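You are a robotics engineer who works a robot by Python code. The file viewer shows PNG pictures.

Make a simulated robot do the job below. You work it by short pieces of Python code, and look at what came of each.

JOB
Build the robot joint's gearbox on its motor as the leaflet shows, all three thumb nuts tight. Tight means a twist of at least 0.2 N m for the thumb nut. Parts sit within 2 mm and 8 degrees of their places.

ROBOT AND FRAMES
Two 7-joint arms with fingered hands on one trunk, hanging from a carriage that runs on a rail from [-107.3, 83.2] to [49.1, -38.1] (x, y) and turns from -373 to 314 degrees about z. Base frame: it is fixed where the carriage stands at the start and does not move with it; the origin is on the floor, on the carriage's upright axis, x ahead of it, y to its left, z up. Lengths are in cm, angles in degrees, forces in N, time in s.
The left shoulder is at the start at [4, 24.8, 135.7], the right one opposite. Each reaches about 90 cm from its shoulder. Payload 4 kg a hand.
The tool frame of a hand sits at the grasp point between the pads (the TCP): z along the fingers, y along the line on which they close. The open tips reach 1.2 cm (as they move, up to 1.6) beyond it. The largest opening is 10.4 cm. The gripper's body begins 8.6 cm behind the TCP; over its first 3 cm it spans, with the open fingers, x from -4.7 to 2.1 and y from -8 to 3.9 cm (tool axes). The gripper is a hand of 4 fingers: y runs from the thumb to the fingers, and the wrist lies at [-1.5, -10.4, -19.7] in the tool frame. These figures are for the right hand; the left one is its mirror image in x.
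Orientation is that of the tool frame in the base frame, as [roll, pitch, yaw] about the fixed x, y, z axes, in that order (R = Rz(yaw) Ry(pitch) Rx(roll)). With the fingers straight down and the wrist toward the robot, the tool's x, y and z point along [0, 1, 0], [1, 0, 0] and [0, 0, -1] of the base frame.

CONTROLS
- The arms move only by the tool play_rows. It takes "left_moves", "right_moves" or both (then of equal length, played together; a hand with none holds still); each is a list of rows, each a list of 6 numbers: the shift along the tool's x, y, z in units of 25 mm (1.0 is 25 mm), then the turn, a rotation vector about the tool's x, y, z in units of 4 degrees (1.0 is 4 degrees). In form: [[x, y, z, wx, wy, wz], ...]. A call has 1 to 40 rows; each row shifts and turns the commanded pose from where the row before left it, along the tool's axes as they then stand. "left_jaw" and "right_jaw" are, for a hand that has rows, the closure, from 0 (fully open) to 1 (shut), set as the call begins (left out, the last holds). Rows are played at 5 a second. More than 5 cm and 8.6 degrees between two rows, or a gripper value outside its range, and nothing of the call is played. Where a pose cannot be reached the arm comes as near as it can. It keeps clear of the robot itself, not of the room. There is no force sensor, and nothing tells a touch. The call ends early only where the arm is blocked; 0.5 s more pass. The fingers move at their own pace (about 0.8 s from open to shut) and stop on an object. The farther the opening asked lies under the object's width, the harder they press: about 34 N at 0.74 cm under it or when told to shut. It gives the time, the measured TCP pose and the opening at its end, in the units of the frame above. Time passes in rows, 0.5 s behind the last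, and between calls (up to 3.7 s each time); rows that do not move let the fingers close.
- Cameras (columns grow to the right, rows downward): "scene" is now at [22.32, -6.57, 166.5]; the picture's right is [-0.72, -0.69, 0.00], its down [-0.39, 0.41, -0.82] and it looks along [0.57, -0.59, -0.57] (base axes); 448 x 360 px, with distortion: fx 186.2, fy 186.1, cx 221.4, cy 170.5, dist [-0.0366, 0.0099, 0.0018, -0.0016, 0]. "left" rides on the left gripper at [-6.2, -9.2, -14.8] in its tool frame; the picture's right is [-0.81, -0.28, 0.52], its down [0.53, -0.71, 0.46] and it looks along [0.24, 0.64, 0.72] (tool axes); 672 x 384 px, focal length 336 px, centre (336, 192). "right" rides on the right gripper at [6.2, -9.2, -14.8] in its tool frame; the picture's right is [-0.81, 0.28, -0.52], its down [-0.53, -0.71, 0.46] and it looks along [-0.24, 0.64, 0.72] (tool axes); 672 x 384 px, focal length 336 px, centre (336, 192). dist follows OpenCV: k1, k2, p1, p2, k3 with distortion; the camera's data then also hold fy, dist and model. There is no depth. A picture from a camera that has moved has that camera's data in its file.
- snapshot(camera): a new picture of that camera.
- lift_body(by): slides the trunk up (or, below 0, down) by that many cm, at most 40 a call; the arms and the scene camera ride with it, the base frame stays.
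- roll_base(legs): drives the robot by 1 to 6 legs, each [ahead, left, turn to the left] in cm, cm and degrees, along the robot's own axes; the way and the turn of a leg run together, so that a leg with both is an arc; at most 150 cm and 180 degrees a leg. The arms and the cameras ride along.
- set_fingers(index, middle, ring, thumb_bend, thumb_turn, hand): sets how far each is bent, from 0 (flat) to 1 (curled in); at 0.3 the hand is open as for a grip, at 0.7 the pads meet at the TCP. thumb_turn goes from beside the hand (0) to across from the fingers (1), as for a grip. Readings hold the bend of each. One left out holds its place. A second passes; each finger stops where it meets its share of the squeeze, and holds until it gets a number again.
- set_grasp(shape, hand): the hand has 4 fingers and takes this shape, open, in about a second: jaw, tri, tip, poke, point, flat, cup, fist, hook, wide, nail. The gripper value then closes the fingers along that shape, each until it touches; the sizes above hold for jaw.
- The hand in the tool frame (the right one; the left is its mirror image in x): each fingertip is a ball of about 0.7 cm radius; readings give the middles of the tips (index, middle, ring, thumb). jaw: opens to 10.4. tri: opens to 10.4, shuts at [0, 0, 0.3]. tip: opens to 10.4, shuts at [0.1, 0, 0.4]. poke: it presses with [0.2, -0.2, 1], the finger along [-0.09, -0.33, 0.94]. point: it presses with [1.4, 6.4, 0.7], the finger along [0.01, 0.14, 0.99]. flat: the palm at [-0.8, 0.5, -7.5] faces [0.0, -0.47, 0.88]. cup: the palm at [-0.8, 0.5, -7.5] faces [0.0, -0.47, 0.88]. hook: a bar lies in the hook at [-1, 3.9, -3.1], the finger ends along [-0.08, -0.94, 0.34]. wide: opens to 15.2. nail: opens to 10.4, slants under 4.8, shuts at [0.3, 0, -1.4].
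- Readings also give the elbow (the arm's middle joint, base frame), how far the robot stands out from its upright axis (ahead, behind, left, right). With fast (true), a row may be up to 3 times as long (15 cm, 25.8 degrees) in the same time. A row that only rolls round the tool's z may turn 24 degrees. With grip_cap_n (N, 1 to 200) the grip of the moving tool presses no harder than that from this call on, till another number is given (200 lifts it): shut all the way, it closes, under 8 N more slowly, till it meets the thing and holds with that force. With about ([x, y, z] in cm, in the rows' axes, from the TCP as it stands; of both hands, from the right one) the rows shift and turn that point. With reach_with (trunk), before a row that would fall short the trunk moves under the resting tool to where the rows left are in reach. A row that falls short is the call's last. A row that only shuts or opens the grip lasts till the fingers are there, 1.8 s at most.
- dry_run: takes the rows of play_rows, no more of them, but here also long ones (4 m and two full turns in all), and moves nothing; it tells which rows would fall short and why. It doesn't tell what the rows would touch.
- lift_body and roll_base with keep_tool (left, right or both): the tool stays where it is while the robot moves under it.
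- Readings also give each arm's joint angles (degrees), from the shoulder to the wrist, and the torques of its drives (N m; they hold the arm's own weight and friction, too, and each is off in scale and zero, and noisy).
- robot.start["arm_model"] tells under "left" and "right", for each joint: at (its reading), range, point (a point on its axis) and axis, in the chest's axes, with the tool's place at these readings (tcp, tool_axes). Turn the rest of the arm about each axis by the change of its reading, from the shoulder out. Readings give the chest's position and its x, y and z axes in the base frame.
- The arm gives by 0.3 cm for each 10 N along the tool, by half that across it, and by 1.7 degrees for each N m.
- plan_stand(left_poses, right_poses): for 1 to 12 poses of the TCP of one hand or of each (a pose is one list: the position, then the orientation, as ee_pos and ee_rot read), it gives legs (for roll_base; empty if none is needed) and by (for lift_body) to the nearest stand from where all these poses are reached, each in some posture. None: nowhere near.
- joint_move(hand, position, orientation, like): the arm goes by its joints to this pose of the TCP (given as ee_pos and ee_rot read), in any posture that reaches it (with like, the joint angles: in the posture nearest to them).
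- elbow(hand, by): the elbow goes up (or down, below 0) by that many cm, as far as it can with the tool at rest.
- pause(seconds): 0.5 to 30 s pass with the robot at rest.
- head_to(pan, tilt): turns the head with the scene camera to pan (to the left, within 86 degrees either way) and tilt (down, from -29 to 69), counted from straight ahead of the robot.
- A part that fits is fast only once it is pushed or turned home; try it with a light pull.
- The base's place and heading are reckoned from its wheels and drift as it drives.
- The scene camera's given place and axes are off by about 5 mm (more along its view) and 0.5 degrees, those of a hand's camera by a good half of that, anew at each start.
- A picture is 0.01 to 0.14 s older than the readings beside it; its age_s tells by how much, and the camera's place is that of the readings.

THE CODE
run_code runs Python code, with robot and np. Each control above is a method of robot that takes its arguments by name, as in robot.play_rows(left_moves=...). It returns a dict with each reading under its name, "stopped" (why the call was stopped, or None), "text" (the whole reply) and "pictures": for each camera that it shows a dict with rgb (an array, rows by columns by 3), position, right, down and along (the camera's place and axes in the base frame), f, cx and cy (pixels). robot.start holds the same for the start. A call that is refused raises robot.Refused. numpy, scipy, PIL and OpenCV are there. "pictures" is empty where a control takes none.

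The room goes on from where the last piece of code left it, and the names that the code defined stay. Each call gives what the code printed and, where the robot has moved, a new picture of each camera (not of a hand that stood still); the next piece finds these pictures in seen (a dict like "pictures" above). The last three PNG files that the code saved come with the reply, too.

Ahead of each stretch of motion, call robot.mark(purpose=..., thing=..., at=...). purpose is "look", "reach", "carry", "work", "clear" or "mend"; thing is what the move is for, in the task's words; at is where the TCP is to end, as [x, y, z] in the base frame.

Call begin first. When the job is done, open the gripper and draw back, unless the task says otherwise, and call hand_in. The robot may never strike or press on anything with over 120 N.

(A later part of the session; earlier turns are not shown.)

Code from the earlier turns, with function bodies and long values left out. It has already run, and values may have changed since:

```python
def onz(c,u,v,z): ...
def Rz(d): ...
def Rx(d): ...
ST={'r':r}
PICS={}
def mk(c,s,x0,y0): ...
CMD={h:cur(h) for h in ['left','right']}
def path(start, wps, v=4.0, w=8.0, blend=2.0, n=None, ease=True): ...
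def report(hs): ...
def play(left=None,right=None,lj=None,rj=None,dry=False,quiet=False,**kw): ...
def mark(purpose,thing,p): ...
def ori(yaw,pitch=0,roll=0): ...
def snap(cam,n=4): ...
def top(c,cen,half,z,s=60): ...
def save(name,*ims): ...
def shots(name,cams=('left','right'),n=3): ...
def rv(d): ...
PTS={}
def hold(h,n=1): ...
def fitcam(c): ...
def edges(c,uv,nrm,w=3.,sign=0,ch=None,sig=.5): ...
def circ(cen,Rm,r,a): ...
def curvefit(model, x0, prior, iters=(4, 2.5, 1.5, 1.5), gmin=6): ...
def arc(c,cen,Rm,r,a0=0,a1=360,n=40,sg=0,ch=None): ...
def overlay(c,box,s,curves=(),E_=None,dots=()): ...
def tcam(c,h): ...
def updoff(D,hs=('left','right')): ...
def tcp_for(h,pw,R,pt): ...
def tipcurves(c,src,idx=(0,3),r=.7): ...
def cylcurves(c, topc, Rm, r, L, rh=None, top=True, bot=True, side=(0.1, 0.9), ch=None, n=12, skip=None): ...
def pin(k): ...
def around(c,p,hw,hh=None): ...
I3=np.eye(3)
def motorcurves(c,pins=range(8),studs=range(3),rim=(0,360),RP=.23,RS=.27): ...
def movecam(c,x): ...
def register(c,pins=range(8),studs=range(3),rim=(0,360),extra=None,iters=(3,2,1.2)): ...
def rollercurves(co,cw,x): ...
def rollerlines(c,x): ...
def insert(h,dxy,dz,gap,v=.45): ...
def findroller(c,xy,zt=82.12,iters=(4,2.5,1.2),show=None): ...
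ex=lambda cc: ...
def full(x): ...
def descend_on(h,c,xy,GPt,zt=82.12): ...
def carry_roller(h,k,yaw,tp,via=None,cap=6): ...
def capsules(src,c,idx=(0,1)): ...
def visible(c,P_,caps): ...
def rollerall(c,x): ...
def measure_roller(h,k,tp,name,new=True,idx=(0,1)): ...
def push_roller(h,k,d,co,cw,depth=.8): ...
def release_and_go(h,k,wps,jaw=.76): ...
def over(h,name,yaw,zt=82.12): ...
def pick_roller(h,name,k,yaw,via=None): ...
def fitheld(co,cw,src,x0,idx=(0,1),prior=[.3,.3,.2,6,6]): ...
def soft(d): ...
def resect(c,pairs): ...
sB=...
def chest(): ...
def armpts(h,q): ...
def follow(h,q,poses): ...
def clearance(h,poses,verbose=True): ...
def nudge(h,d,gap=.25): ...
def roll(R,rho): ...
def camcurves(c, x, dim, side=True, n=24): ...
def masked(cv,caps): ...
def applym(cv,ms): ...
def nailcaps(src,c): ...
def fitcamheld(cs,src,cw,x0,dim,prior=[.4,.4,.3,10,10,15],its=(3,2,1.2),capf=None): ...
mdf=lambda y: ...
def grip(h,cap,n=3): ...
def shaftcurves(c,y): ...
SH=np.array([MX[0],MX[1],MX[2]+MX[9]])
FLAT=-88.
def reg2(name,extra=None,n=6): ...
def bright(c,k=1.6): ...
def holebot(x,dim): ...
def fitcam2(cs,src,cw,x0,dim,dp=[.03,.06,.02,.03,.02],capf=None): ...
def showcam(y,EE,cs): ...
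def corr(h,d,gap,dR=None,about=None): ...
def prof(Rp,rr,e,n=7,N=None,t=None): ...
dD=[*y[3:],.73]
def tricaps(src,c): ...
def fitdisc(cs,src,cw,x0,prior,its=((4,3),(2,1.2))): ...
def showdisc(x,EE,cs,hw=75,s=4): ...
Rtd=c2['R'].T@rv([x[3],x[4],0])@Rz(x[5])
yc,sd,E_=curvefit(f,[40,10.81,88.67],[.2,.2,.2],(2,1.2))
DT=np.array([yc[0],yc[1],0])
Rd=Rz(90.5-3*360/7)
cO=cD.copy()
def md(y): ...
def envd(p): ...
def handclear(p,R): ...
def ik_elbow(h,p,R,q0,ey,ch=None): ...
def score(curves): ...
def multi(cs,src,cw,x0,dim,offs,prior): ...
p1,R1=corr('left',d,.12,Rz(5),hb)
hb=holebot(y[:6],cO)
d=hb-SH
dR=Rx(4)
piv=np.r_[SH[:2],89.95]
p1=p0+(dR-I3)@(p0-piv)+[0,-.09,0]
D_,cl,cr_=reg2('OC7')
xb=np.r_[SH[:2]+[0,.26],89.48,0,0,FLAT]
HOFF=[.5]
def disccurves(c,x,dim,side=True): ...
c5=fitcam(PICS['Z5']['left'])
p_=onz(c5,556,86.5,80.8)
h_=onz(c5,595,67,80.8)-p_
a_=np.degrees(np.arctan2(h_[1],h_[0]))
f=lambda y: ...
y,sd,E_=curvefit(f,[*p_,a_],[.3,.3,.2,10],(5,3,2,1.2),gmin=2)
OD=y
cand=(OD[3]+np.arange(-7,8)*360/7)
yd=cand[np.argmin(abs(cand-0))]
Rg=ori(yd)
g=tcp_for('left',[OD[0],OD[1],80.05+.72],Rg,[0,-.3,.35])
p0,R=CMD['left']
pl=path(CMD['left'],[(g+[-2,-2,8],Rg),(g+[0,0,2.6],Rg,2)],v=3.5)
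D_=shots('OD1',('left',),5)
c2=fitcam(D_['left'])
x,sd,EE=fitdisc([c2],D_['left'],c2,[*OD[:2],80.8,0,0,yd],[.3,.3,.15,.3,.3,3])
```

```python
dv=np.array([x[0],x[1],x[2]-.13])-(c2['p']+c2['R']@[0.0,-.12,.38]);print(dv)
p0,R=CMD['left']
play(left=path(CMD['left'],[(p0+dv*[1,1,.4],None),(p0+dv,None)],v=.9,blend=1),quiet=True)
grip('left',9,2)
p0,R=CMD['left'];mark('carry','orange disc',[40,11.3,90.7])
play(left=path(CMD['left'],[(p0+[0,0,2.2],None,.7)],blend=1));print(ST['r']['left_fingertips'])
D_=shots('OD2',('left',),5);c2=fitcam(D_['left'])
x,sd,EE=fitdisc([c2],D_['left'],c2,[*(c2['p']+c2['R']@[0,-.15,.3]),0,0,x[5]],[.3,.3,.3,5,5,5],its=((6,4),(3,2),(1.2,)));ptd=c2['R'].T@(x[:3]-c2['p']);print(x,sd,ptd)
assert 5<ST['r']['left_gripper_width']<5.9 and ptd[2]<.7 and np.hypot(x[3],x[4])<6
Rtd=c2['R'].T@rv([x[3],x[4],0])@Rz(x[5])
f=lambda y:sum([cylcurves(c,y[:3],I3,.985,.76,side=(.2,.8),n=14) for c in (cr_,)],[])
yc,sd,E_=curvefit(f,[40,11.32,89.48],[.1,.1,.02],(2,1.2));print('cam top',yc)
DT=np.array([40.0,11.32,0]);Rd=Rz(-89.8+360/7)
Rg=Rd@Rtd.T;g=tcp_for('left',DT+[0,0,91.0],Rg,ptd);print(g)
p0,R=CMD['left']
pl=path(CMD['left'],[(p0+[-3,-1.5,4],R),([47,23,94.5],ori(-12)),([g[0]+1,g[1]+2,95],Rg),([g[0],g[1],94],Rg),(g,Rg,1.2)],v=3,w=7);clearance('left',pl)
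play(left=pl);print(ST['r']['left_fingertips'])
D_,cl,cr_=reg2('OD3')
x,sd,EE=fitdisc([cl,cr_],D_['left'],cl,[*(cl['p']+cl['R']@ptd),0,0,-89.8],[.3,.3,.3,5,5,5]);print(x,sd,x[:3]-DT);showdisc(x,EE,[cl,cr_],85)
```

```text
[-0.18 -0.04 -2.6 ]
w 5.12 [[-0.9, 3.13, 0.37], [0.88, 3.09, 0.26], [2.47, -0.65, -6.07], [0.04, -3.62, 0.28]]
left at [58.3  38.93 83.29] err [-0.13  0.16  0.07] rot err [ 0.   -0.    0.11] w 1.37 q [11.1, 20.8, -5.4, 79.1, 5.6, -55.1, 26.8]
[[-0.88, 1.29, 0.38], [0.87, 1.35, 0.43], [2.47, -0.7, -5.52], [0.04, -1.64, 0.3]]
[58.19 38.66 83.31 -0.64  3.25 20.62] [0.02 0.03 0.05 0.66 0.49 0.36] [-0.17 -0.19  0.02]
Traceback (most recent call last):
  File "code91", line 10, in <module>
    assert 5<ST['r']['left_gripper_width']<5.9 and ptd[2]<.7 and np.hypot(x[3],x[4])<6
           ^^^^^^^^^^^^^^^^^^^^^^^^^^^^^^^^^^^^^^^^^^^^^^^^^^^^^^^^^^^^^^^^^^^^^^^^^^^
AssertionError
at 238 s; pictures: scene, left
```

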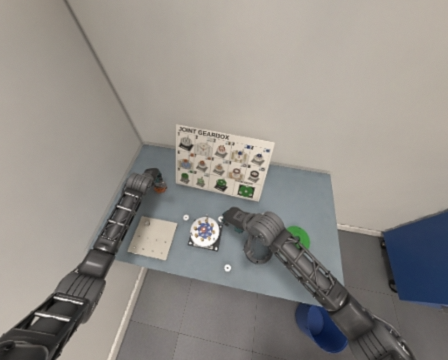

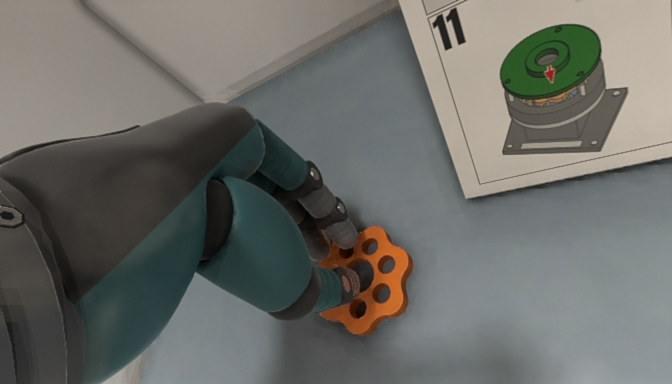

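```python
mark('mend','orange disc',p0-[0,0,2.4])
play(left=hold('left'),lj=.3,quiet=True)
D_=shots('OD2',('left',),5);c2=fitcam(D_['left'])
x,sd,EE=fitdisc([c2],D_['left'],c2,[58.15,38.84,80.85,0,0,20.4],[.3,.3,.15,.3,.3,5],its=((6,4),(3,2),(1.2,)));print(x,sd)
dv=np.array([x[0],x[1],x[2]-.35])-(c2['p']+c2['R']@[0.0,-.2,.36]);print(dv)
assert abs(x[2]-80.85)<.25
p0,R=CMD['left']
play(left=path(CMD['left'],[(p0+dv*[1,1,.4],None),(p0+dv,None)],v=.8,blend=1));print(ST['r']['left_fingertips'],ST['r']['left_joint torques'])
grip('left',12,3);report(['left'])
D_=shots('OD2',('left',),5);c2=fitcam(D_['left'])
x,sd,EE=fitdisc([c2],D_['left'],c2,x,[.3,.3,.3,5,5,5]);print(x,c2['R'].T@(x[:3]-c2['p']));showdisc(x,EE,[c2],s=5)
```

```text
[57.94 38.76 80.88  0.32 -0.27 24.79] [0.01 0.01 0.03 0.2  0.21 0.13]
[-0.18 -0.06 -2.44]
left at [58.22 38.91 81.08] err [-0.02  0.19  0.3 ] rot err [ 0.05 -0.41  0.11] w 7.38 q [11.3, 20.0, -5.8, 75.4, 4.7, -51.3, 27.1]
[[-0.95, 4.27, 0.41], [0.85, 4.16, 0.35], [2.47, -0.7, -5.52], [-0.03, -4.44, 0.29]] [10.34, 4.31, 3.07, 6.12, -0.14, 0.23, 0.03]
w 4.99 [[-0.9, 2.98, 0.44], [0.85, 3.02, 0.33], [2.49, -0.7, -6.0], [-0.04, -3.59, 0.31]]
left at [58.24 38.92 81.1 ] err [-0.    0.2   0.32] rot err [ 0.07 -0.19  0.11] w 4.99 q [11.4, 20.0, -5.7, 75.3, 5.0, -51.5, 26.9]
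[57.86 38.79 80.85  0.45 -0.18 22.62] [ 0.02 -0.39  0.34]
at 243 s; pictures: scene, left, a.png
```

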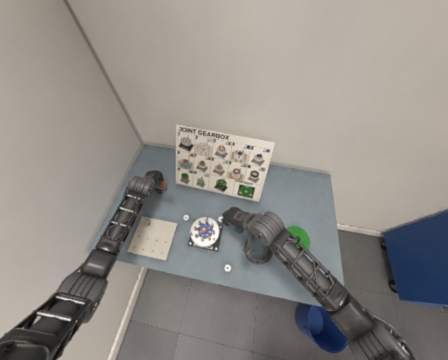

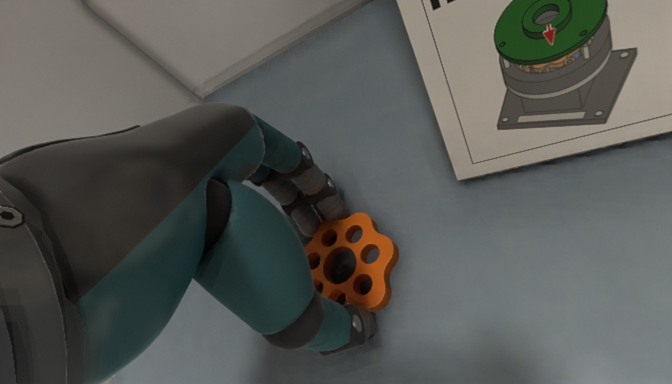

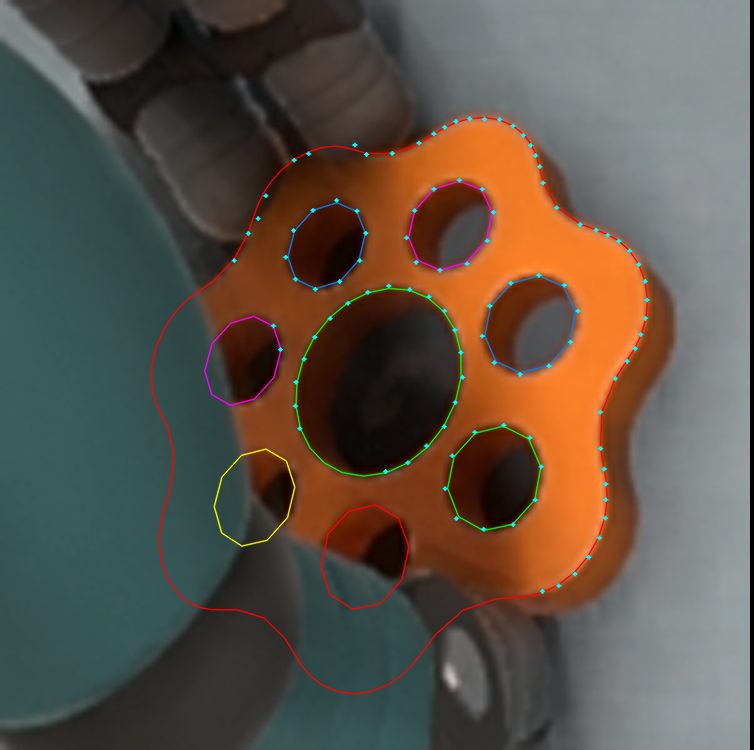

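```python
p0,R=CMD['left'];mark('carry','orange disc',[40,11.3,90.7])
play(left=path(CMD['left'],[(p0+[0,0,.5],None,.25),(p0+[0,0,1.5],None,.5)],blend=1));print(ST['r']['left_fingertips'])
D_=shots('OD2',('left',),5);c2=fitcam(D_['left'])
x,sd,EE=fitdisc([c2],D_['left'],c2,[*(c2['p']+c2['R']@[0,-.39,.38]),0,0,x[5]],[.3,.3,.3,5,5,5],its=((6,4),(3,2),(1.2,)));ptd=c2['R'].T@(x[:3]-c2['p']);print(x,sd,ptd);showdisc(x,EE,[c2],s=4)
```

```text
left at [57.89 38.76 82.28] err [-0.36  0.04 -0.  ] rot err [0.09 0.04 0.21] w 4.14 q [10.8, 20.5, -5.4, 77.9, 5.3, -53.6, 26.9]
[[-0.85, 2.57, 0.4], [0.94, 2.7, 0.45], [2.52, -0.38, -6.64], [0.04, -3.22, 0.34]]
[57.61 38.79 81.69 -5.46  2.4  28.08] [0.04 0.05 0.1  0.57 0.71 0.3 ] [ 0.09 -0.35  0.66]
at 245 s; pictures: scene, left, a.png
```

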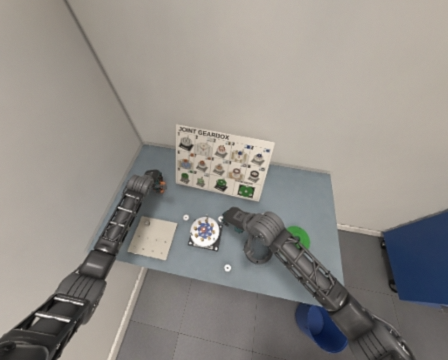

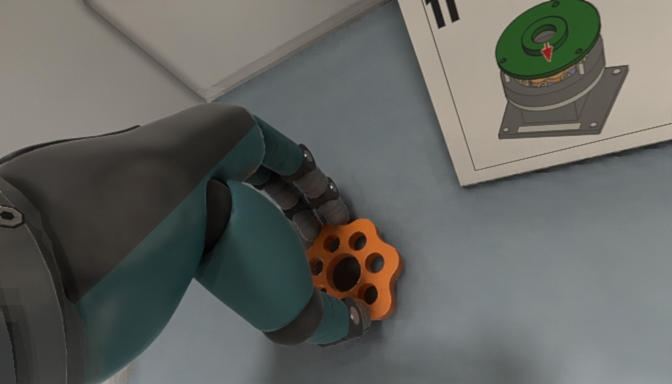

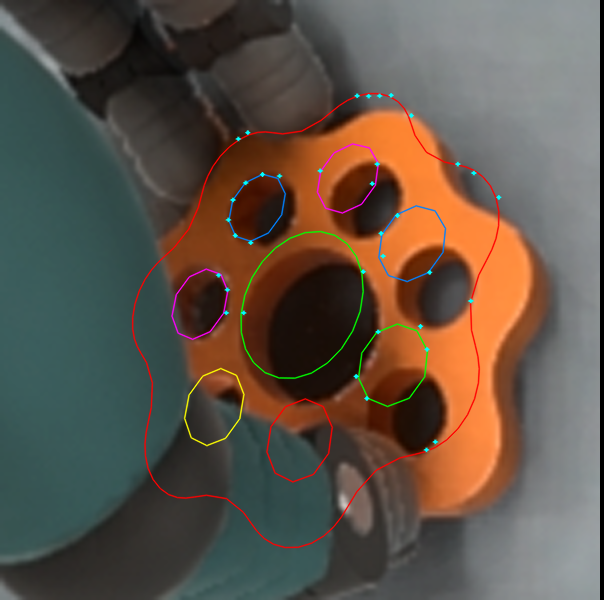

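```python
mark('mend','orange disc',CMD['left'][0]-[0,0,2])
ST['r']=robot.set_grasp(shape='nail',hand='left')
D_=shots('OD2',('left',),5);c2=fitcam(D_['left'])
best_=None
for dx,dy,da in [(0,0,0),(-.3,0,0),(-.2,-.2,0),(-.2,0,-6),(-.2,0,6)]:
    x,sd,EE=fitdisc([c2],D_['left'],c2,[57.86+dx,38.79+dy,80.85,0,0,22+da],[.5,.5,.15,.3,.3,8],its=((6,4),(3,2),(1.2,)));s_=score(disccurves(c2,x,dD));print(x,round(s_,2))
    if best_ is None or s_>best_[0]: best_=(s_,x,EE)
_,x,EE=best_;showdisc(x,EE,[c2],s=4)
```

```text
[57.94 39.04 80.59  0.04 -0.05 30.41] 0.84
[57.61 39.06 80.55 -0.05 -0.04 21.72] 0.89
[57.38 38.56 80.91  0.1  -0.1  24.12] 0.71
[57.74 39.09 80.32 -0.12  0.24 12.46] 0.8
[57.66 38.85 80.81 -0.12  0.1  26.08] 0.72
at 246 s; pictures: scene, left, a.png
```

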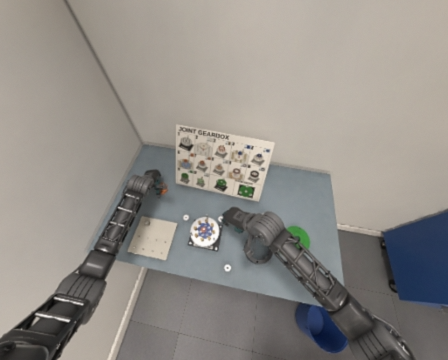

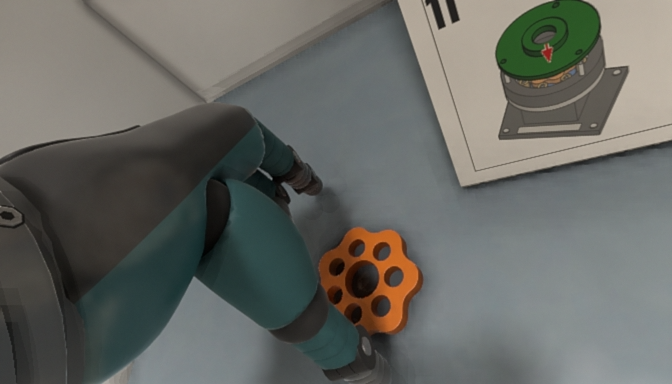

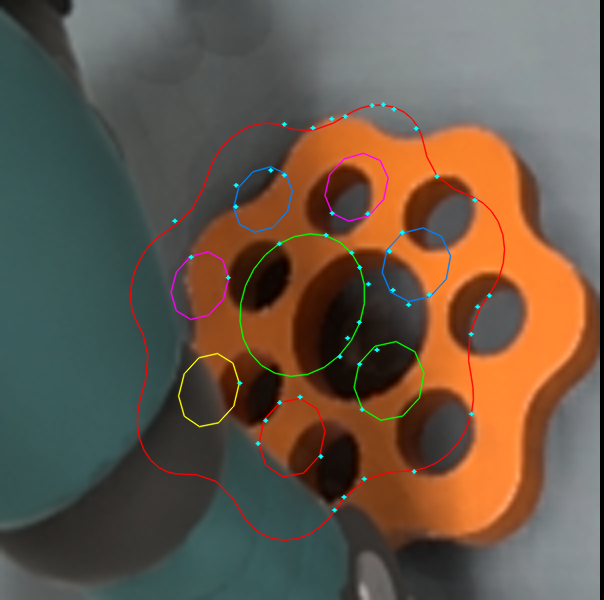

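```python
b=around(c2,x[:3],75);m_=mk(c2,4,*b[:2]);p_=onz(*m_(360,325),80.85);h_=onz(*m_(339,200),80.85)-p_;a_=np.degrees(np.arctan2(h_[1],h_[0]));print(p_,a_)
x,sd,EE=fitdisc([c2],D_['left'],c2,[*p_,0,0,a_],[.5,.5,.15,.3,.3,8]);print(x,score(disccurves(c2,x,dD)));showdisc(x,EE,[c2],s=4)
```

```text
[57.05 37.95 80.85] 9.432943818962041
[57.05 37.94 80.93  0.44  0.03  8.87] 3.221355022850672
at 246 s; pictures: a.png
```

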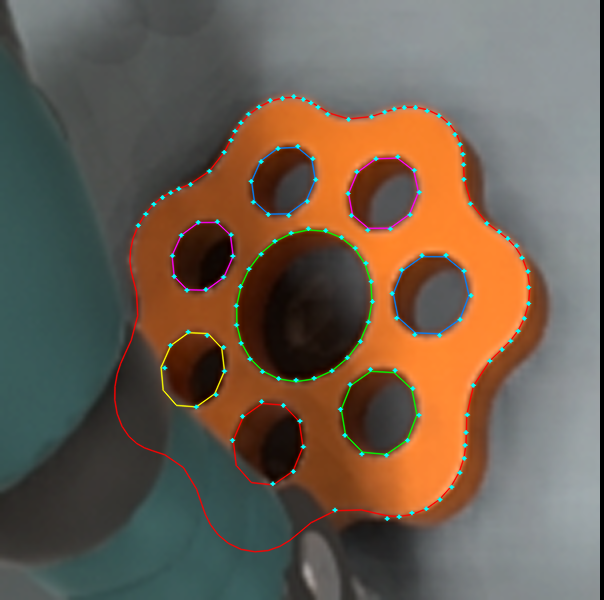

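```python
OD=x.copy();Rg=ori(x[5]);off=c2['p']-D_['left']['cmd'][0];print(off)
g=np.array([x[0],x[1],0])-Rg@[-.03,-.33,0]-off;zt=x[2]-.76-off[2];g[2]=zt+1.6
play(left=path(CMD['left'],[(g,Rg)],v=1,w=4),lj=.37);T=np.array(ST['r']['left_fingertips']);print(T[[0,3]])
g[2]=zt+.85+T[[0,3],2].mean()-.1
play(left=path(CMD['left'],[(g,Rg)],v=.6));print(np.array(ST['r']['left_fingertips'])[[0,3]])
D_=shots('OD2',('left',),5);c2=fitcam(D_['left'])
x,sd,EE=fitdisc([c2],D_['left'],c2,OD,[.5,.5,.15,.3,.3,8]);print(x,c2['R'].T@(x[:3]-c2['p']))
save('a.png',overlay(c2,around(c2,x[:3],85),4,[disccurves(c2,x,dD)[0][1]]+tipcurves(c2,D_['left'])))
```

```text
[-0.26  0.09  0.09]
left at [57.38 37.99 81.56] err [-0.25  0.07 -0.12] rot err [ 0.02 -0.1  -0.07] w 6.51 q [10.0, 24.6, -8.3, 77.6, 16.8, -49.1, 14.6]
[[ 0.05  3.97 -0.1 ]
 [ 0.14 -4.06 -0.17]]
left at [57.56 38.08 80.7 ] err [-0.08  0.16  0.01] rot err [-0.    0.   -0.07] w 6.54 q [10.3, 24.2, -8.5, 75.9, 16.7, -47.8, 14.4]
[[-0.01  4.   -0.18]
 [ 0.05 -4.12 -0.1 ]]
[57.17 38.1  80.77  0.54 -0.29  9.03] [ 0.01 -0.34  0.03]
at 249 s; pictures: scene, left, a.png
```

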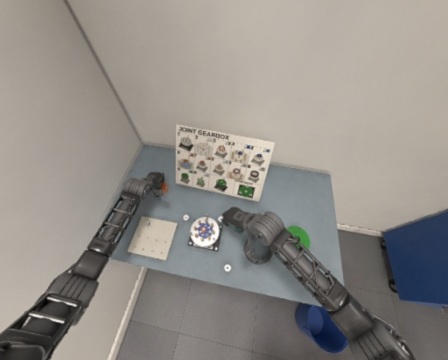

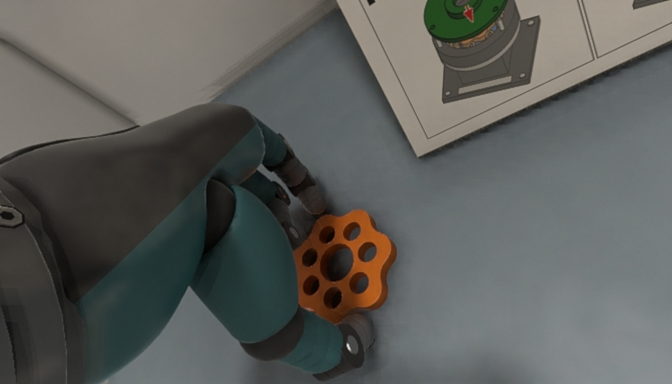

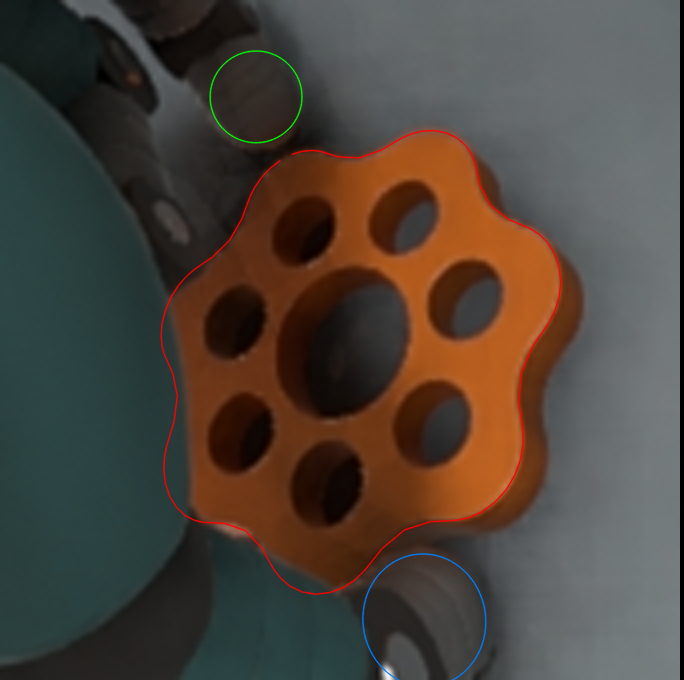

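```python
p0,R=CMD['left']
play(left=[(p0-[0,0,.3],R),(p0-[0,0,.65],R)],lj=.455,grip_cap_n=9);print(np.array(ST['r']['left_fingertips'])[[0,3]])
play(left=[(p0-[0,0,.85],R),(p0-[0,0,1.],R)]+[(p0-[0,0,1.],R)]*4,lj=1);print(ST['r']['left_fingertips'])
p0,R=CMD['left'];mark('carry','orange disc',[40,11.3,89.5])
play(left=path(CMD['left'],[(p0+[0,0,.5],None,.25),(p0+[0,0,2],None,.5)],blend=1));print(ST['r']['left_fingertips'])
D_=shots('OD2',('left',),5);c2=fitcam(D_['left'])
def findDisc(cs,src,cw,p_t,a0,offs):
    best_=None
    for o in offs:
        x,sd,EE=fitdisc(cs,src,cw,[*(cw['p']+cw['R']@(p_t+np.array(o))),0,0,a0],[.3,.3,.3,6,6,5],its=((5,3),(2,),(1.2,)));s_=score(sum([disccurves(c,x,dD) for c in cs],[]))
        if best_ is None or s_>best_[0]: best_=(s_,x,EE)
    print('score',round(best_[0],2));return best_[1:]
tricaps0=tricaps;tricaps=nailcaps
x,EE=findDisc([c2],D_['left'],c2,np.array([0,-.34,-.7]),x[5],[(0,0,0),(0,0,.35),(0,0,-.3),(-.25,0,0),(0,-.3,0)]);ptd=c2['R'].T@(x[:3]-c2['p']);print(x,ptd);showdisc(x,EE,[c2],s=4)
```

```text
left at [57.49 38.18 80.33] err [-0.14  0.26  0.29] rot err [ 0.07  0.21 -0.07] w 6.1 q [10.5, 24.0, -8.7, 75.1, 16.7, -47.4, 14.2]
[[-0.1   3.27 -0.48]
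 [-0.04 -3.54 -0.54]]
left at [57.58 38.03 80.22] err [-0.05  0.11  0.53] rot err [ 0.   -0.   -0.17] w 5.8 q [10.7, 23.9, -8.8, 74.6, 16.7, -46.9, 14.1]
[[0.0, 3.22, -0.52], [0.93, -0.18, -5.92], [2.53, -0.34, -6.57], [0.0, -3.73, -0.68]]
left at [57.42 38.14 81.71] err [-0.22  0.22  0.02] rot err [ 0.02 -0.1  -0.17] w 5.8 q [10.1, 25.4, -9.2, 77.7, 17.2, -48.9, 15.5]
[[-0.15, 3.35, -0.62], [0.93, -0.18, -5.92], [2.53, -0.34, -6.57], [-0.2, -3.45, -0.67]]
score 2.88
[57.14 37.99 82.37 -0.35 -0.85  7.94] [-0.09 -0.31 -0.63]
at 253 s; pictures: scene, left, a.png
```

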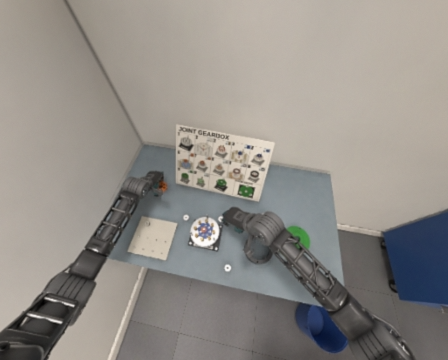

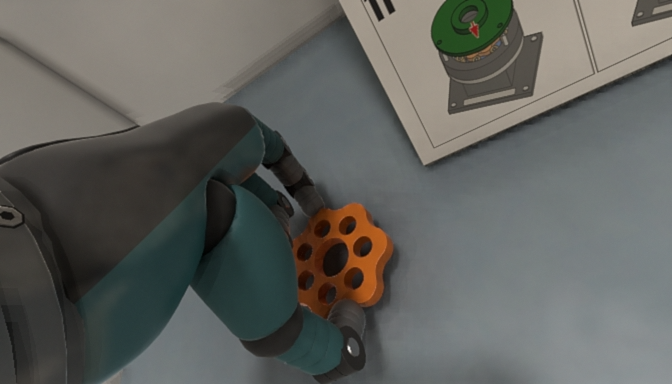

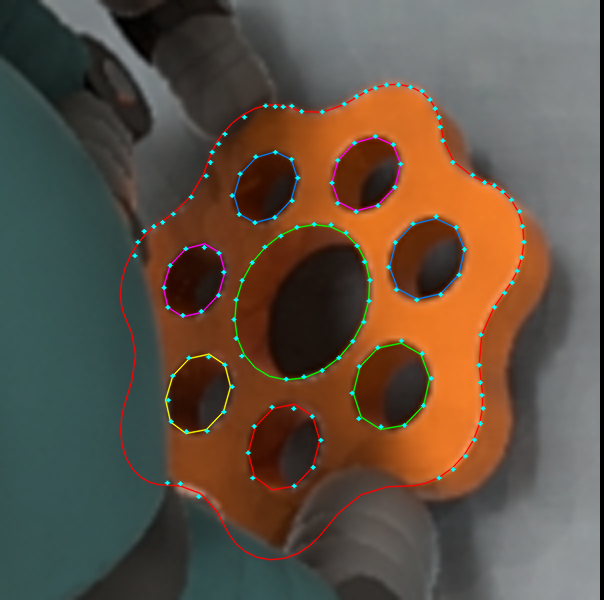

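```python
Rtd=c2['R'].T@rv([x[3],x[4],0])@Rz(x[5])
DT=np.array([40.0,11.32,0]);Rd=Rz(-89.8+360/7)
Rg=Rd@Rtd.T;g=tcp_for('left',DT+[0,0,91.0],Rg,ptd);print(g)
p0,R=CMD['left']
pl=path(CMD['left'],[(p0+[-3,-2,2.5],R),([48,25,88],ori(-8)),([44.5,20,93.3],ori(-22)),([g[0]+.5,g[1]+1,93.8],Rg),([g[0],g[1],93],Rg),(g,Rg,1.2)],v=2.8,w=7);clearance('left',pl)
print(min((np.hypot(*(p+R_@ptd-PTS['st%d'%k])[:2]),(p+R_@ptd)[2].round(1)) for p,R_ in pl for k in (0,1) if (p+R_@ptd)[2]<93.3 and p[1]>13))
play(left=pl);print(ST['r']['left_fingertips'])
D_,cl,cr_=reg2('OD3')
x,EE=findDisc([cl,cr_],D_['left'],cl,ptd,-89.8,[(0,0,0),(0,0,.3)]);print(x,x[:3]-DT);showdisc(x,EE,[cl,cr_],85)
```

```text
[40.4  11.17 90.27]
ik err 0.01 max elbow y 41.2 max wrist y 37.5 end q [ -3.  29. -29. 120.  23. -64.   1.]
(np.float64(9.607315685581776), np.float64(92.5))
left at [40.11 11.15 90.31] err [-0.3  -0.02  0.04] rot err [ 0.03 -0.04  0.12] w 0.01 q [-3.6, 29.5, -29.6, 120.1, 22.2, -64.0, 1.5]
[[-0.34, 0.5, -1.3], [0.88, -0.44, -4.66], [2.43, -0.81, -5.44], [-0.18, -0.65, -1.4]]
reg left [ 0.08 -0.02  0.    0.02  0.02  0.04] inl 180 / 409 off [-0.21 -0.06  0.08]
reg right [ 0.06  0.05 -0.03  0.08  0.01 -0.01] inl 224 / 410 off [0.06 0.07 0.21]
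score 1.2
[ 39.84  11.18  90.86  -2.29  -2.66 -91.49] [-0.16 -0.14 90.86]
at 257 s; pictures: scene, left, a.png
```

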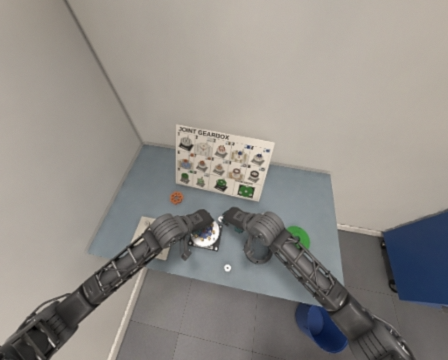

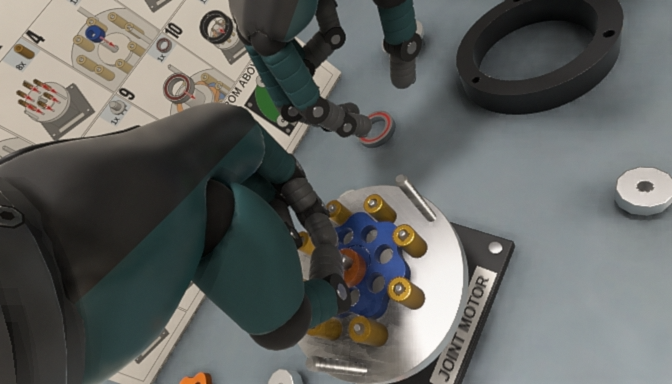

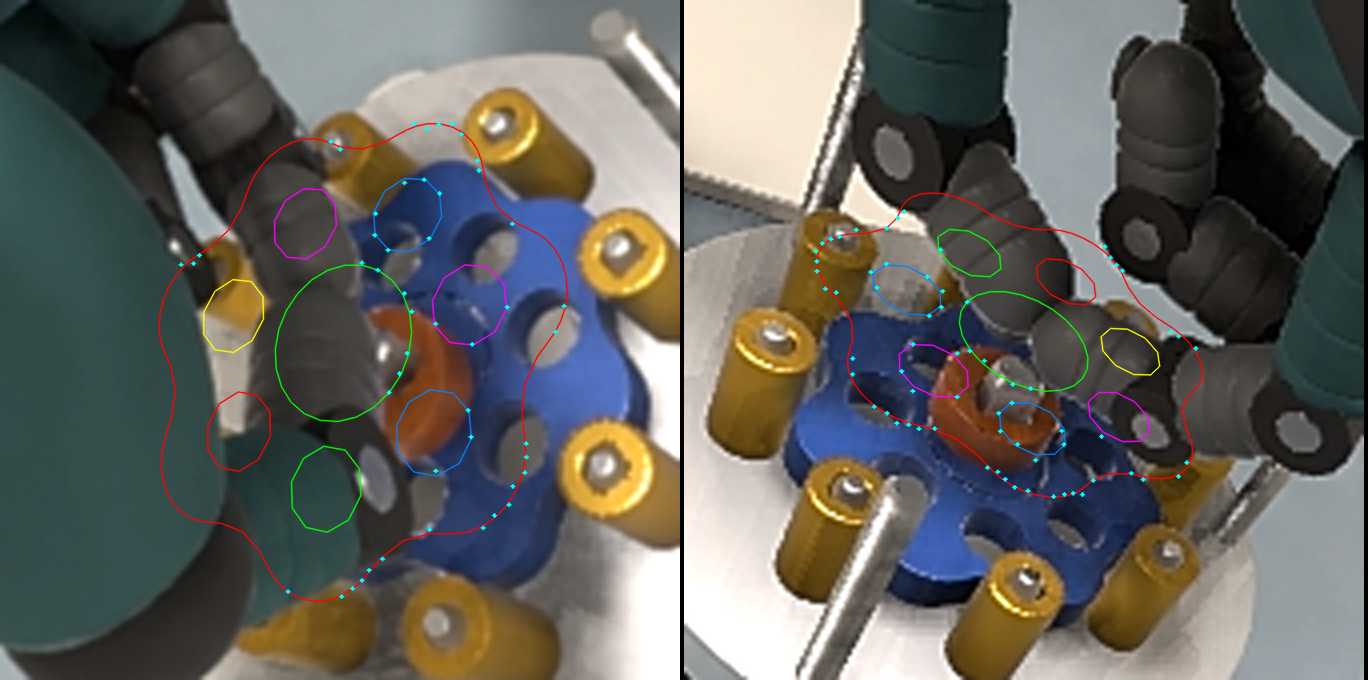

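```python
sc=snap('scene',6);im=sc['rgb'].astype(int);m=((im[...,0]-im[...,2])>55)&(im[...,0]>130);m[:185]=0;m[212:]=0;m[:,:160]=0;m[:,190:]=0
v,u=np.nonzero(m);p_=onz(sB,u.mean(),v.mean(),80.7);print(p_,len(u))
g=np.r_[p_[:2],85.];mark('mend','orange disc',g-[0,0,5])
p0,R=CMD['left']
pl=path(CMD['left'],[(p0+[0,0,2.8],R,2),([46,19,93.3],ori(-25)),(g+[0,0,2],ori(-10)),(g,ori(-10))],v=3.5);clearance('left',pl)
play(left=pl,lj=.42)
D_=shots('OD4',('left',),5);c2=fitcam(D_['left'])
save('a.png',top(c2,p_[:2],4.5,80.85,70))
```

```text
[54.09 29.12 80.7 ] 96
ik err 0.01 max elbow y 41.0 max wrist y 32.4 end q [  6.  28. -15.  92.  26. -53.   5.]
left at [53.85 29.37 85.05] err [-0.24  0.24  0.05] rot err [-0. -0.  0.] w 6.02 q [5.3, 29.1, -15.1, 92.6, 26.1, -53.3, 5.6]
at 260 s; pictures: scene, left, a.png
```

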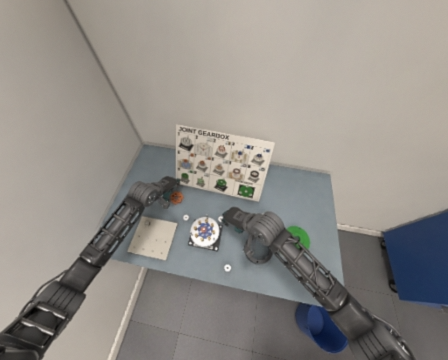

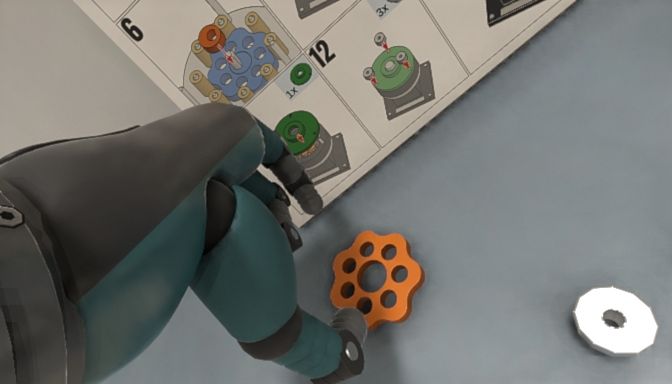

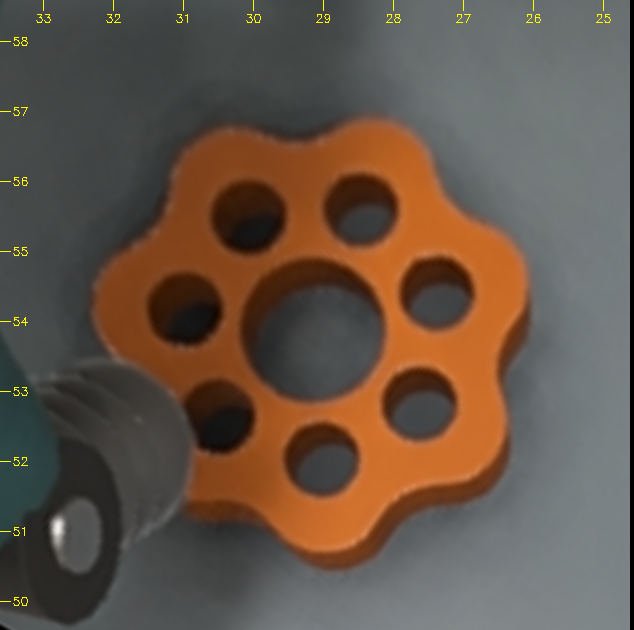

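```python
x,sd,EE=fitdisc([c2],D_['left'],c2,[53.88,29.15,80.85,0,0,-21.5],[.5,.5,.15,.3,.3,8]);print(x,score(disccurves(c2,x,dD)));OD=x.copy()
Pp=prof(3.61,dD[0],dD[1],N=3000)@Rz(-360/28).T   # hand y along +X here
for r_ in (.45,.7):
    xs=np.arange(-.4,1.21,.1);out=[]
    for s in xs:
        m=abs(Pp[:,1]-s)<r_;out.append((Pp[m,0]+np.sqrt(r_**2-(Pp[m,1]-s)**2)).max())
    print(r_,dict(zip(xs.round(1).tolist(),np.round(out,2).tolist())))
print([round(float(Pp[abs(Pp[:,1]-s)<.4,0].max()),2) for s in xs])
```

```text
[ 53.88  29.16  80.84   0.24  -0.25 -21.86] 3.6070276984730008
0.45 {-0.4: 3.56, -0.3: 3.55, -0.2: 3.53, -0.1: 3.5, -0.0: 3.47, 0.1: 3.42, 0.2: 3.37, 0.3: 3.3, 0.4: 3.23, 0.5: 3.15, 0.6: 3.09, 0.7: 3.06, 0.8: 3.05, 0.9: 3.05, 1.0: 3.07, 1.1: 3.09, 1.2: 3.11}
0.7 {-0.4: 3.81, -0.3: 3.8, -0.2: 3.79, -0.1: 3.76, -0.0: 3.73, 0.1: 3.7, 0.2: 3.65, 0.3: 3.6, 0.4: 3.54, 0.5: 3.46, 0.6: 3.39, 0.7: 3.32, 0.8: 3.3, 0.9: 3.31, 1.0: 3.33, 1.1: 3.35, 1.2: 3.36}
[3.11, 3.11, 3.11, 3.11, 3.11, 3.09, 3.06, 3.02, 2.96, 2.89, 2.81, 2.74, 2.68, 2.67, 2.68, 2.68, 2.68]
at 260 s; pictures: none, as the robot has not moved
```

```python
Rg=ori(x[5]+360/28);off=c2['p']-D_['left']['cmd'][0];print(off)
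g=np.array([x[0],x[1],0])-Rg@[-.95,-.08,0]-off;zt=x[2]-.76-off[2];g[2]=zt+1.2
play(left=path(CMD['left'],[(g,Rg)],v=1.5,w=4),lj=.455);T=np.array(ST['r']['left_fingertips']);print(T[[0,3]])
D_=shots('OD4',('left',),3);c2=fitcam(D_['left'])
x,sd,EE=fitdisc([c2],D_['left'],c2,OD,[.5,.5,.15,.3,.3,8]);e=c2['R'].T@(x[:3]-c2['p']);print(e)
dv=Rg@(e-[-.95,T[[0,3],1].mean(),T[[0,3],2].mean()+.08]);dv[:2]*=.6;print(dv)
play(left=path(CMD['left'],[(CMD['left'][0]+dv,Rg)],v=.5));print(np.array(ST['r']['left_fingertips'])[[0,3]])
p0,R=CMD['left']
play(left=[(p0-[0,0,.08],R),(p0-[0,0,.15],R)]+[(p0-[0,0,.15],R)]*7,lj=1,grip_cap_n=6);print(ST['r']['left_fingertips'])
D_=shots('OD4',('left',),3);c2=fitcam(D_['left'])
x,sd,EE=fitdisc([c2],D_['left'],c2,x,[.5,.5,.15,3,3,8]);ptd=c2['R'].T@(x[:3]-c2['p']);print(x,ptd);showdisc(x,EE,[c2],s=4)
```

```text
[-0.22  0.23  0.03]
left at [54.21 30.07 81.25] err [-0.11  0.21 -0.  ] rot err [0.02 0.1  0.01] w 5.68 q [5.8, 27.4, -16.0, 85.8, 25.5, -47.8, 4.3]
[[ 0.04  3.49 -0.67]
 [ 0.02 -3.6  -0.87]]
[-0.92 -0.06  0.41]
[-0.    0.02 -1.1 ]
left at [54.04 29.94 80.22] err [-0.28  0.07  0.07] rot err [0.02 0.1  0.01] w 5.68 q [5.9, 26.9, -16.4, 84.2, 25.2, -46.3, 3.9]
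[[ 0.04  3.49 -0.67]
 [ 0.02 -3.6  -0.87]]
left at [54.03 30.01 80.12] err [-0.3   0.14  0.12] rot err [-0.   -0.    0.01] w 4.48 q [5.9, 26.8, -16.4, 83.9, 25.2, -46.0, 3.8]
[[-0.09, 2.95, -1.4], [0.79, -0.26, -5.92], [2.47, -0.49, -6.53], [-0.06, -3.1, -1.44]]
[ 53.93  29.04  80.9    0.3    0.14 -20.87] [-0.95 -0.   -0.72]
at 265 s; pictures: scene, left, a.png
```

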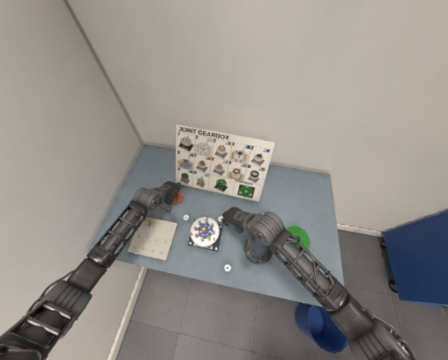

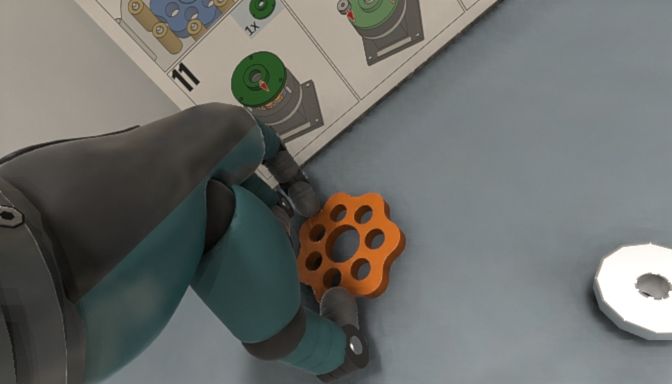

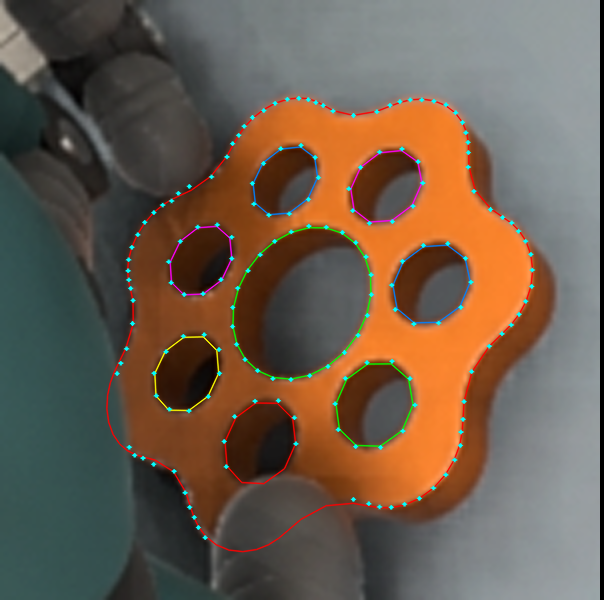

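```python
p0,R=CMD['left']
play(left=path(CMD['left'],[(p0-[0,0,.5],None,.2)])+hold('left',0));print(np.array(ST['r']['left_fingertips'])[[0,3]])
def look_disc(p_t,a0):
    global c2,D_
    D_=shots('OD4',('left',),4);c2=fitcam(D_['left'])
    x,EE=findDisc([c2],D_['left'],c2,p_t,a0,[(0,0,0),(0,0,-.3),(0,0,.3)]);ptd=c2['R'].T@(x[:3]-c2['p']);print(x,ptd,np.array(ST['r']['left_fingertips'])[[0,3]].ravel());return x,ptd,EE
x,ptd,EE=look_disc(ptd-[0,0,.3],x[5])
p0,R=CMD['left'];mark('carry','orange disc',[40,12,89.5])
play(left=path(CMD['left'],[(p0+[0,0,.5],None,.25),(p0+[0,0,1.8],None,.6)],blend=1))
x,ptd,EE=look_disc(ptd,x[5]);showdisc(x,EE,[c2],s=4)
```

```text
left at [54.18 29.95 79.94] err [-0.15  0.08  0.44] rot err [-0.06 -0.4   0.01] w 4.79 q [6.1, 26.7, -16.5, 83.5, 25.2, -45.6, 3.7]
[[-0.09  2.95 -1.4 ]
 [-0.11 -3.2  -1.43]]
score 3.43
[ 53.97  29.03  80.77   0.23  -0.23 -20.92] [-0.98 -0.05 -0.77] [-0.09  2.95 -1.4  -0.11 -3.2  -1.43]
left at [54.09 29.92 81.37] err [-0.23  0.05  0.07] rot err [ 0.02  0.1  -0.09] w 2.24 q [5.7, 27.4, -16.0, 86.1, 25.3, -48.0, 4.5]
score 0.81
[ 53.68  28.92  82.24  -3.87   1.39 -17.97] [-1.13 -0.24 -0.87] [-0.3   1.6  -1.34 -0.19 -1.95 -1.5 ]
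at 268 s; pictures: scene, left, a.png
```

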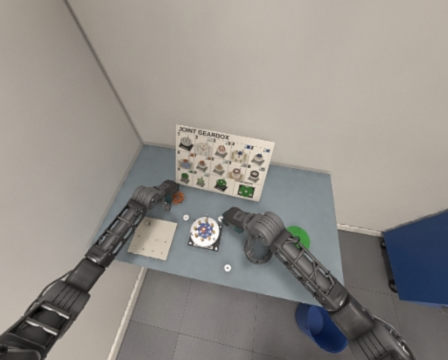

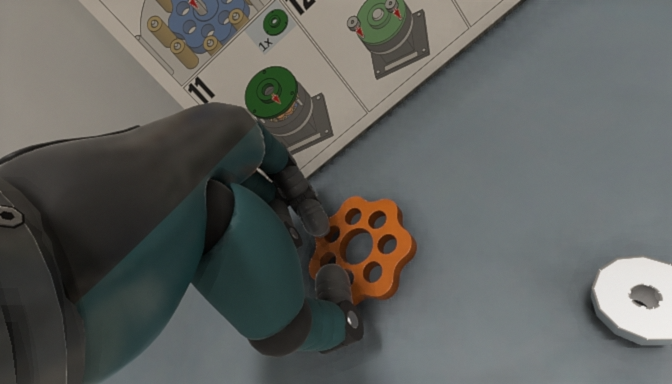

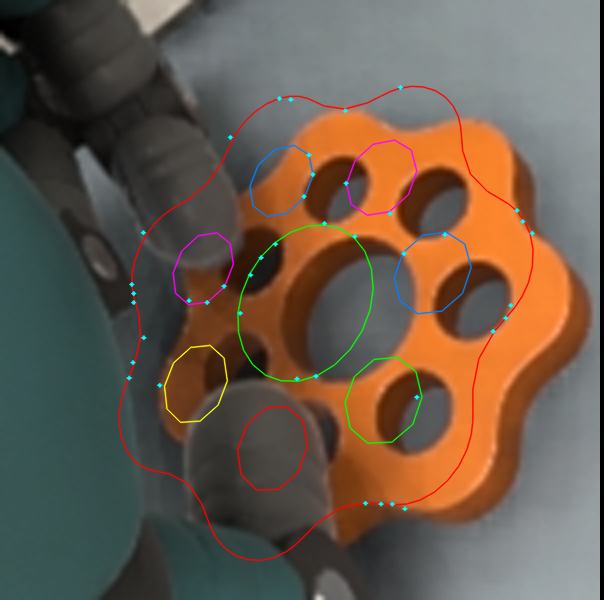

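```python
tricaps=tricaps0
mark('mend','orange disc',[53.9,29.1,81.1])
p0,R=CMD['left']
play(left=path(CMD['left'],[(p0+[0,-.8,1.6],ori(4))],v=1.2,w=6),quiet=True)
ST['r']=robot.set_grasp(shape='tri',hand='left')
D_=shots('OD5',('left',),5);c2=fitcam(D_['left'])
best_=None
for dx,dy,da in [(0,0,0),(-.3,0,0),(.3,0,0),(0,-.3,0),(0,.3,0),(0,0,-6),(0,0,6)]:
    x,sd,EE=fitdisc([c2],D_['left'],c2,[53.93+dx,29.04+dy,80.85,0,0,-21+da],[.5,.5,.15,.3,.3,8],its=((6,4),(3,2),(1.2,)));s_=score(disccurves(c2,x,dD))
    if best_ is None or s_>best_[0]: best_=(s_,x,EE)
s_,x,EE=best_;print(s_,x);showdisc(x,EE,[c2],s=4)
```

```text
3.4560876056182175 [ 54.12  28.77  80.87   0.38  -0.4  -24.57]
at 270 s; pictures: scene, left, a.png
```

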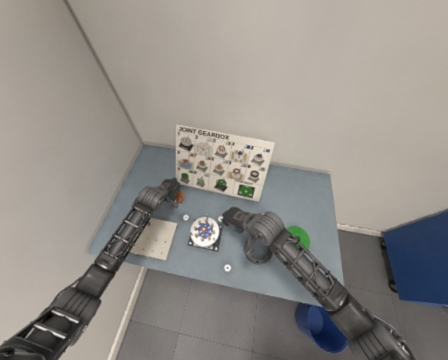

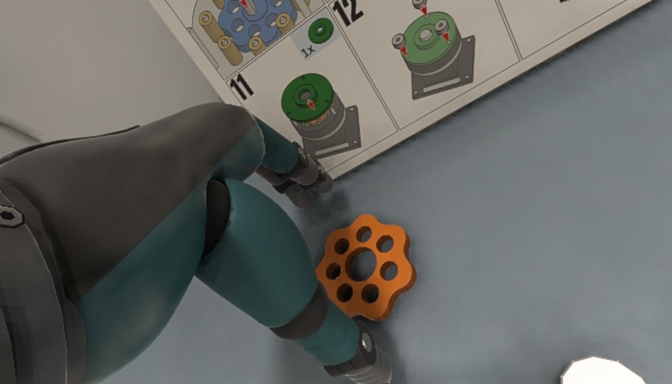

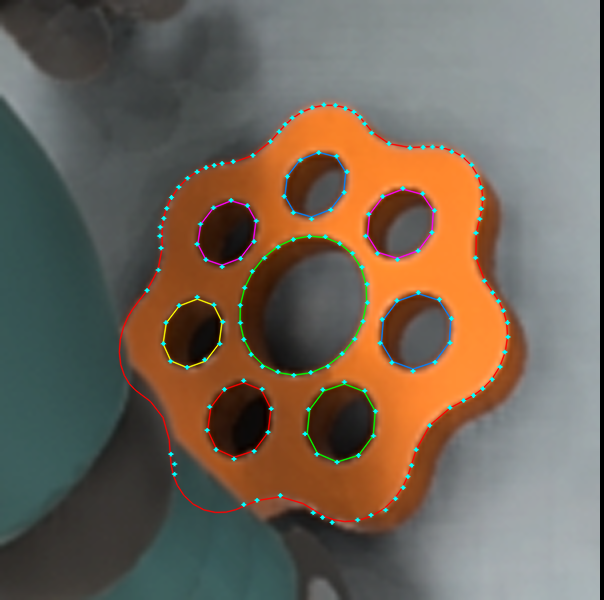

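```python
Rg=ori(x[5]+360/14);off=c2['p']-D_['left']['cmd'][0];print(off)
g=np.array([x[0],x[1],x[2]-.25])-Rg@[0,0.0,.36]-off
play(left=path(CMD['left'],[(g+[0,0,1],Rg),(g,Rg)],v=.7,w=3,blend=1),lj=.32);print(ST['r']['left_fingertips'])
grip('left',6,5);report(['left'])
p0,R=CMD['left'];BCn=np.array([41.3,25.9]);mark('mend','orange disc',[*BCn,81.9])
play(left=path(CMD['left'],[(p0+[0,0,.4],None,.3),(p0+[0,0,1.5],None,.7)],blend=1),quiet=True)
x,ptd,EE=look_disc(np.array([0,-.12,.36]),x[5]);showdisc(x,EE,[c2],s=4)
assert ST['r']['left_gripper_width']>5.3 and ptd[2]<.62 and np.hypot(x[3],x[4])<5
R1=Rz(45-(x[5]+360/7))@R;g=tcp_for('left',[*BCn,80.77+.76+.02],R1,ptd)
play(left=path(CMD['left'],[(np.r_[g[:2],p0[2]+1.5],R1),(g,R1,.5)],v=2.5,blend=1));print(ST['r']['left_fingertips'])
x,ptd,EE=look_disc(ptd,45);showdisc(x,EE,[c2],s=4)
```

```text
[-0.26  0.21  0.09]
left at [54.29 28.71 81.17] err [-0.09  0.15  0.29] rot err [-0.39 -0.31  0.25] w 7.16 q [4.5, 21.3, -13.7, 87.3, 11.8, -50.8, 17.0]
[[-0.94, 4.25, 0.41], [0.98, 4.24, 0.34], [2.54, -0.67, -5.48], [0.03, -4.36, 0.29]]
w 5.69 [[-0.91, 3.6, 0.38], [0.85, 3.48, 0.42], [2.43, -0.47, -6.52], [0.09, -3.66, 0.31]]
left at [54.29 28.75 81.2 ] err [-0.08  0.19  0.32] rot err [-0.2  -0.1   0.15] w 5.69 q [4.6, 21.3, -13.7, 87.2, 11.8, -51.0, 17.0]
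score 2.62
[ 54.18  28.62  82.08  -1.77   0.21 -24.1 ] [0.03 0.01 0.35] [-0.91  3.6   0.38  0.09 -3.66  0.31]
left at [41.21 25.88 82.02] err [-0.19  0.06  0.22] rot err [-0.13 -0.25 -0.22] w 5.65 q [-19.2, 12.5, -9.2, 111.1, -12.8, -58.8, 37.7]
[[-0.9, 3.44, 0.36], [0.85, 3.48, 0.42], [2.53, -0.4, -6.6], [0.12, -3.67, 0.31]]
score 2.71
[41.12 26.03 81.68  0.24 -0.03 43.9 ] [ 0.09 -0.01  0.33] [-0.9   3.44  0.36  0.12 -3.67  0.31]
at 277 s; pictures: scene, left, a.png
```

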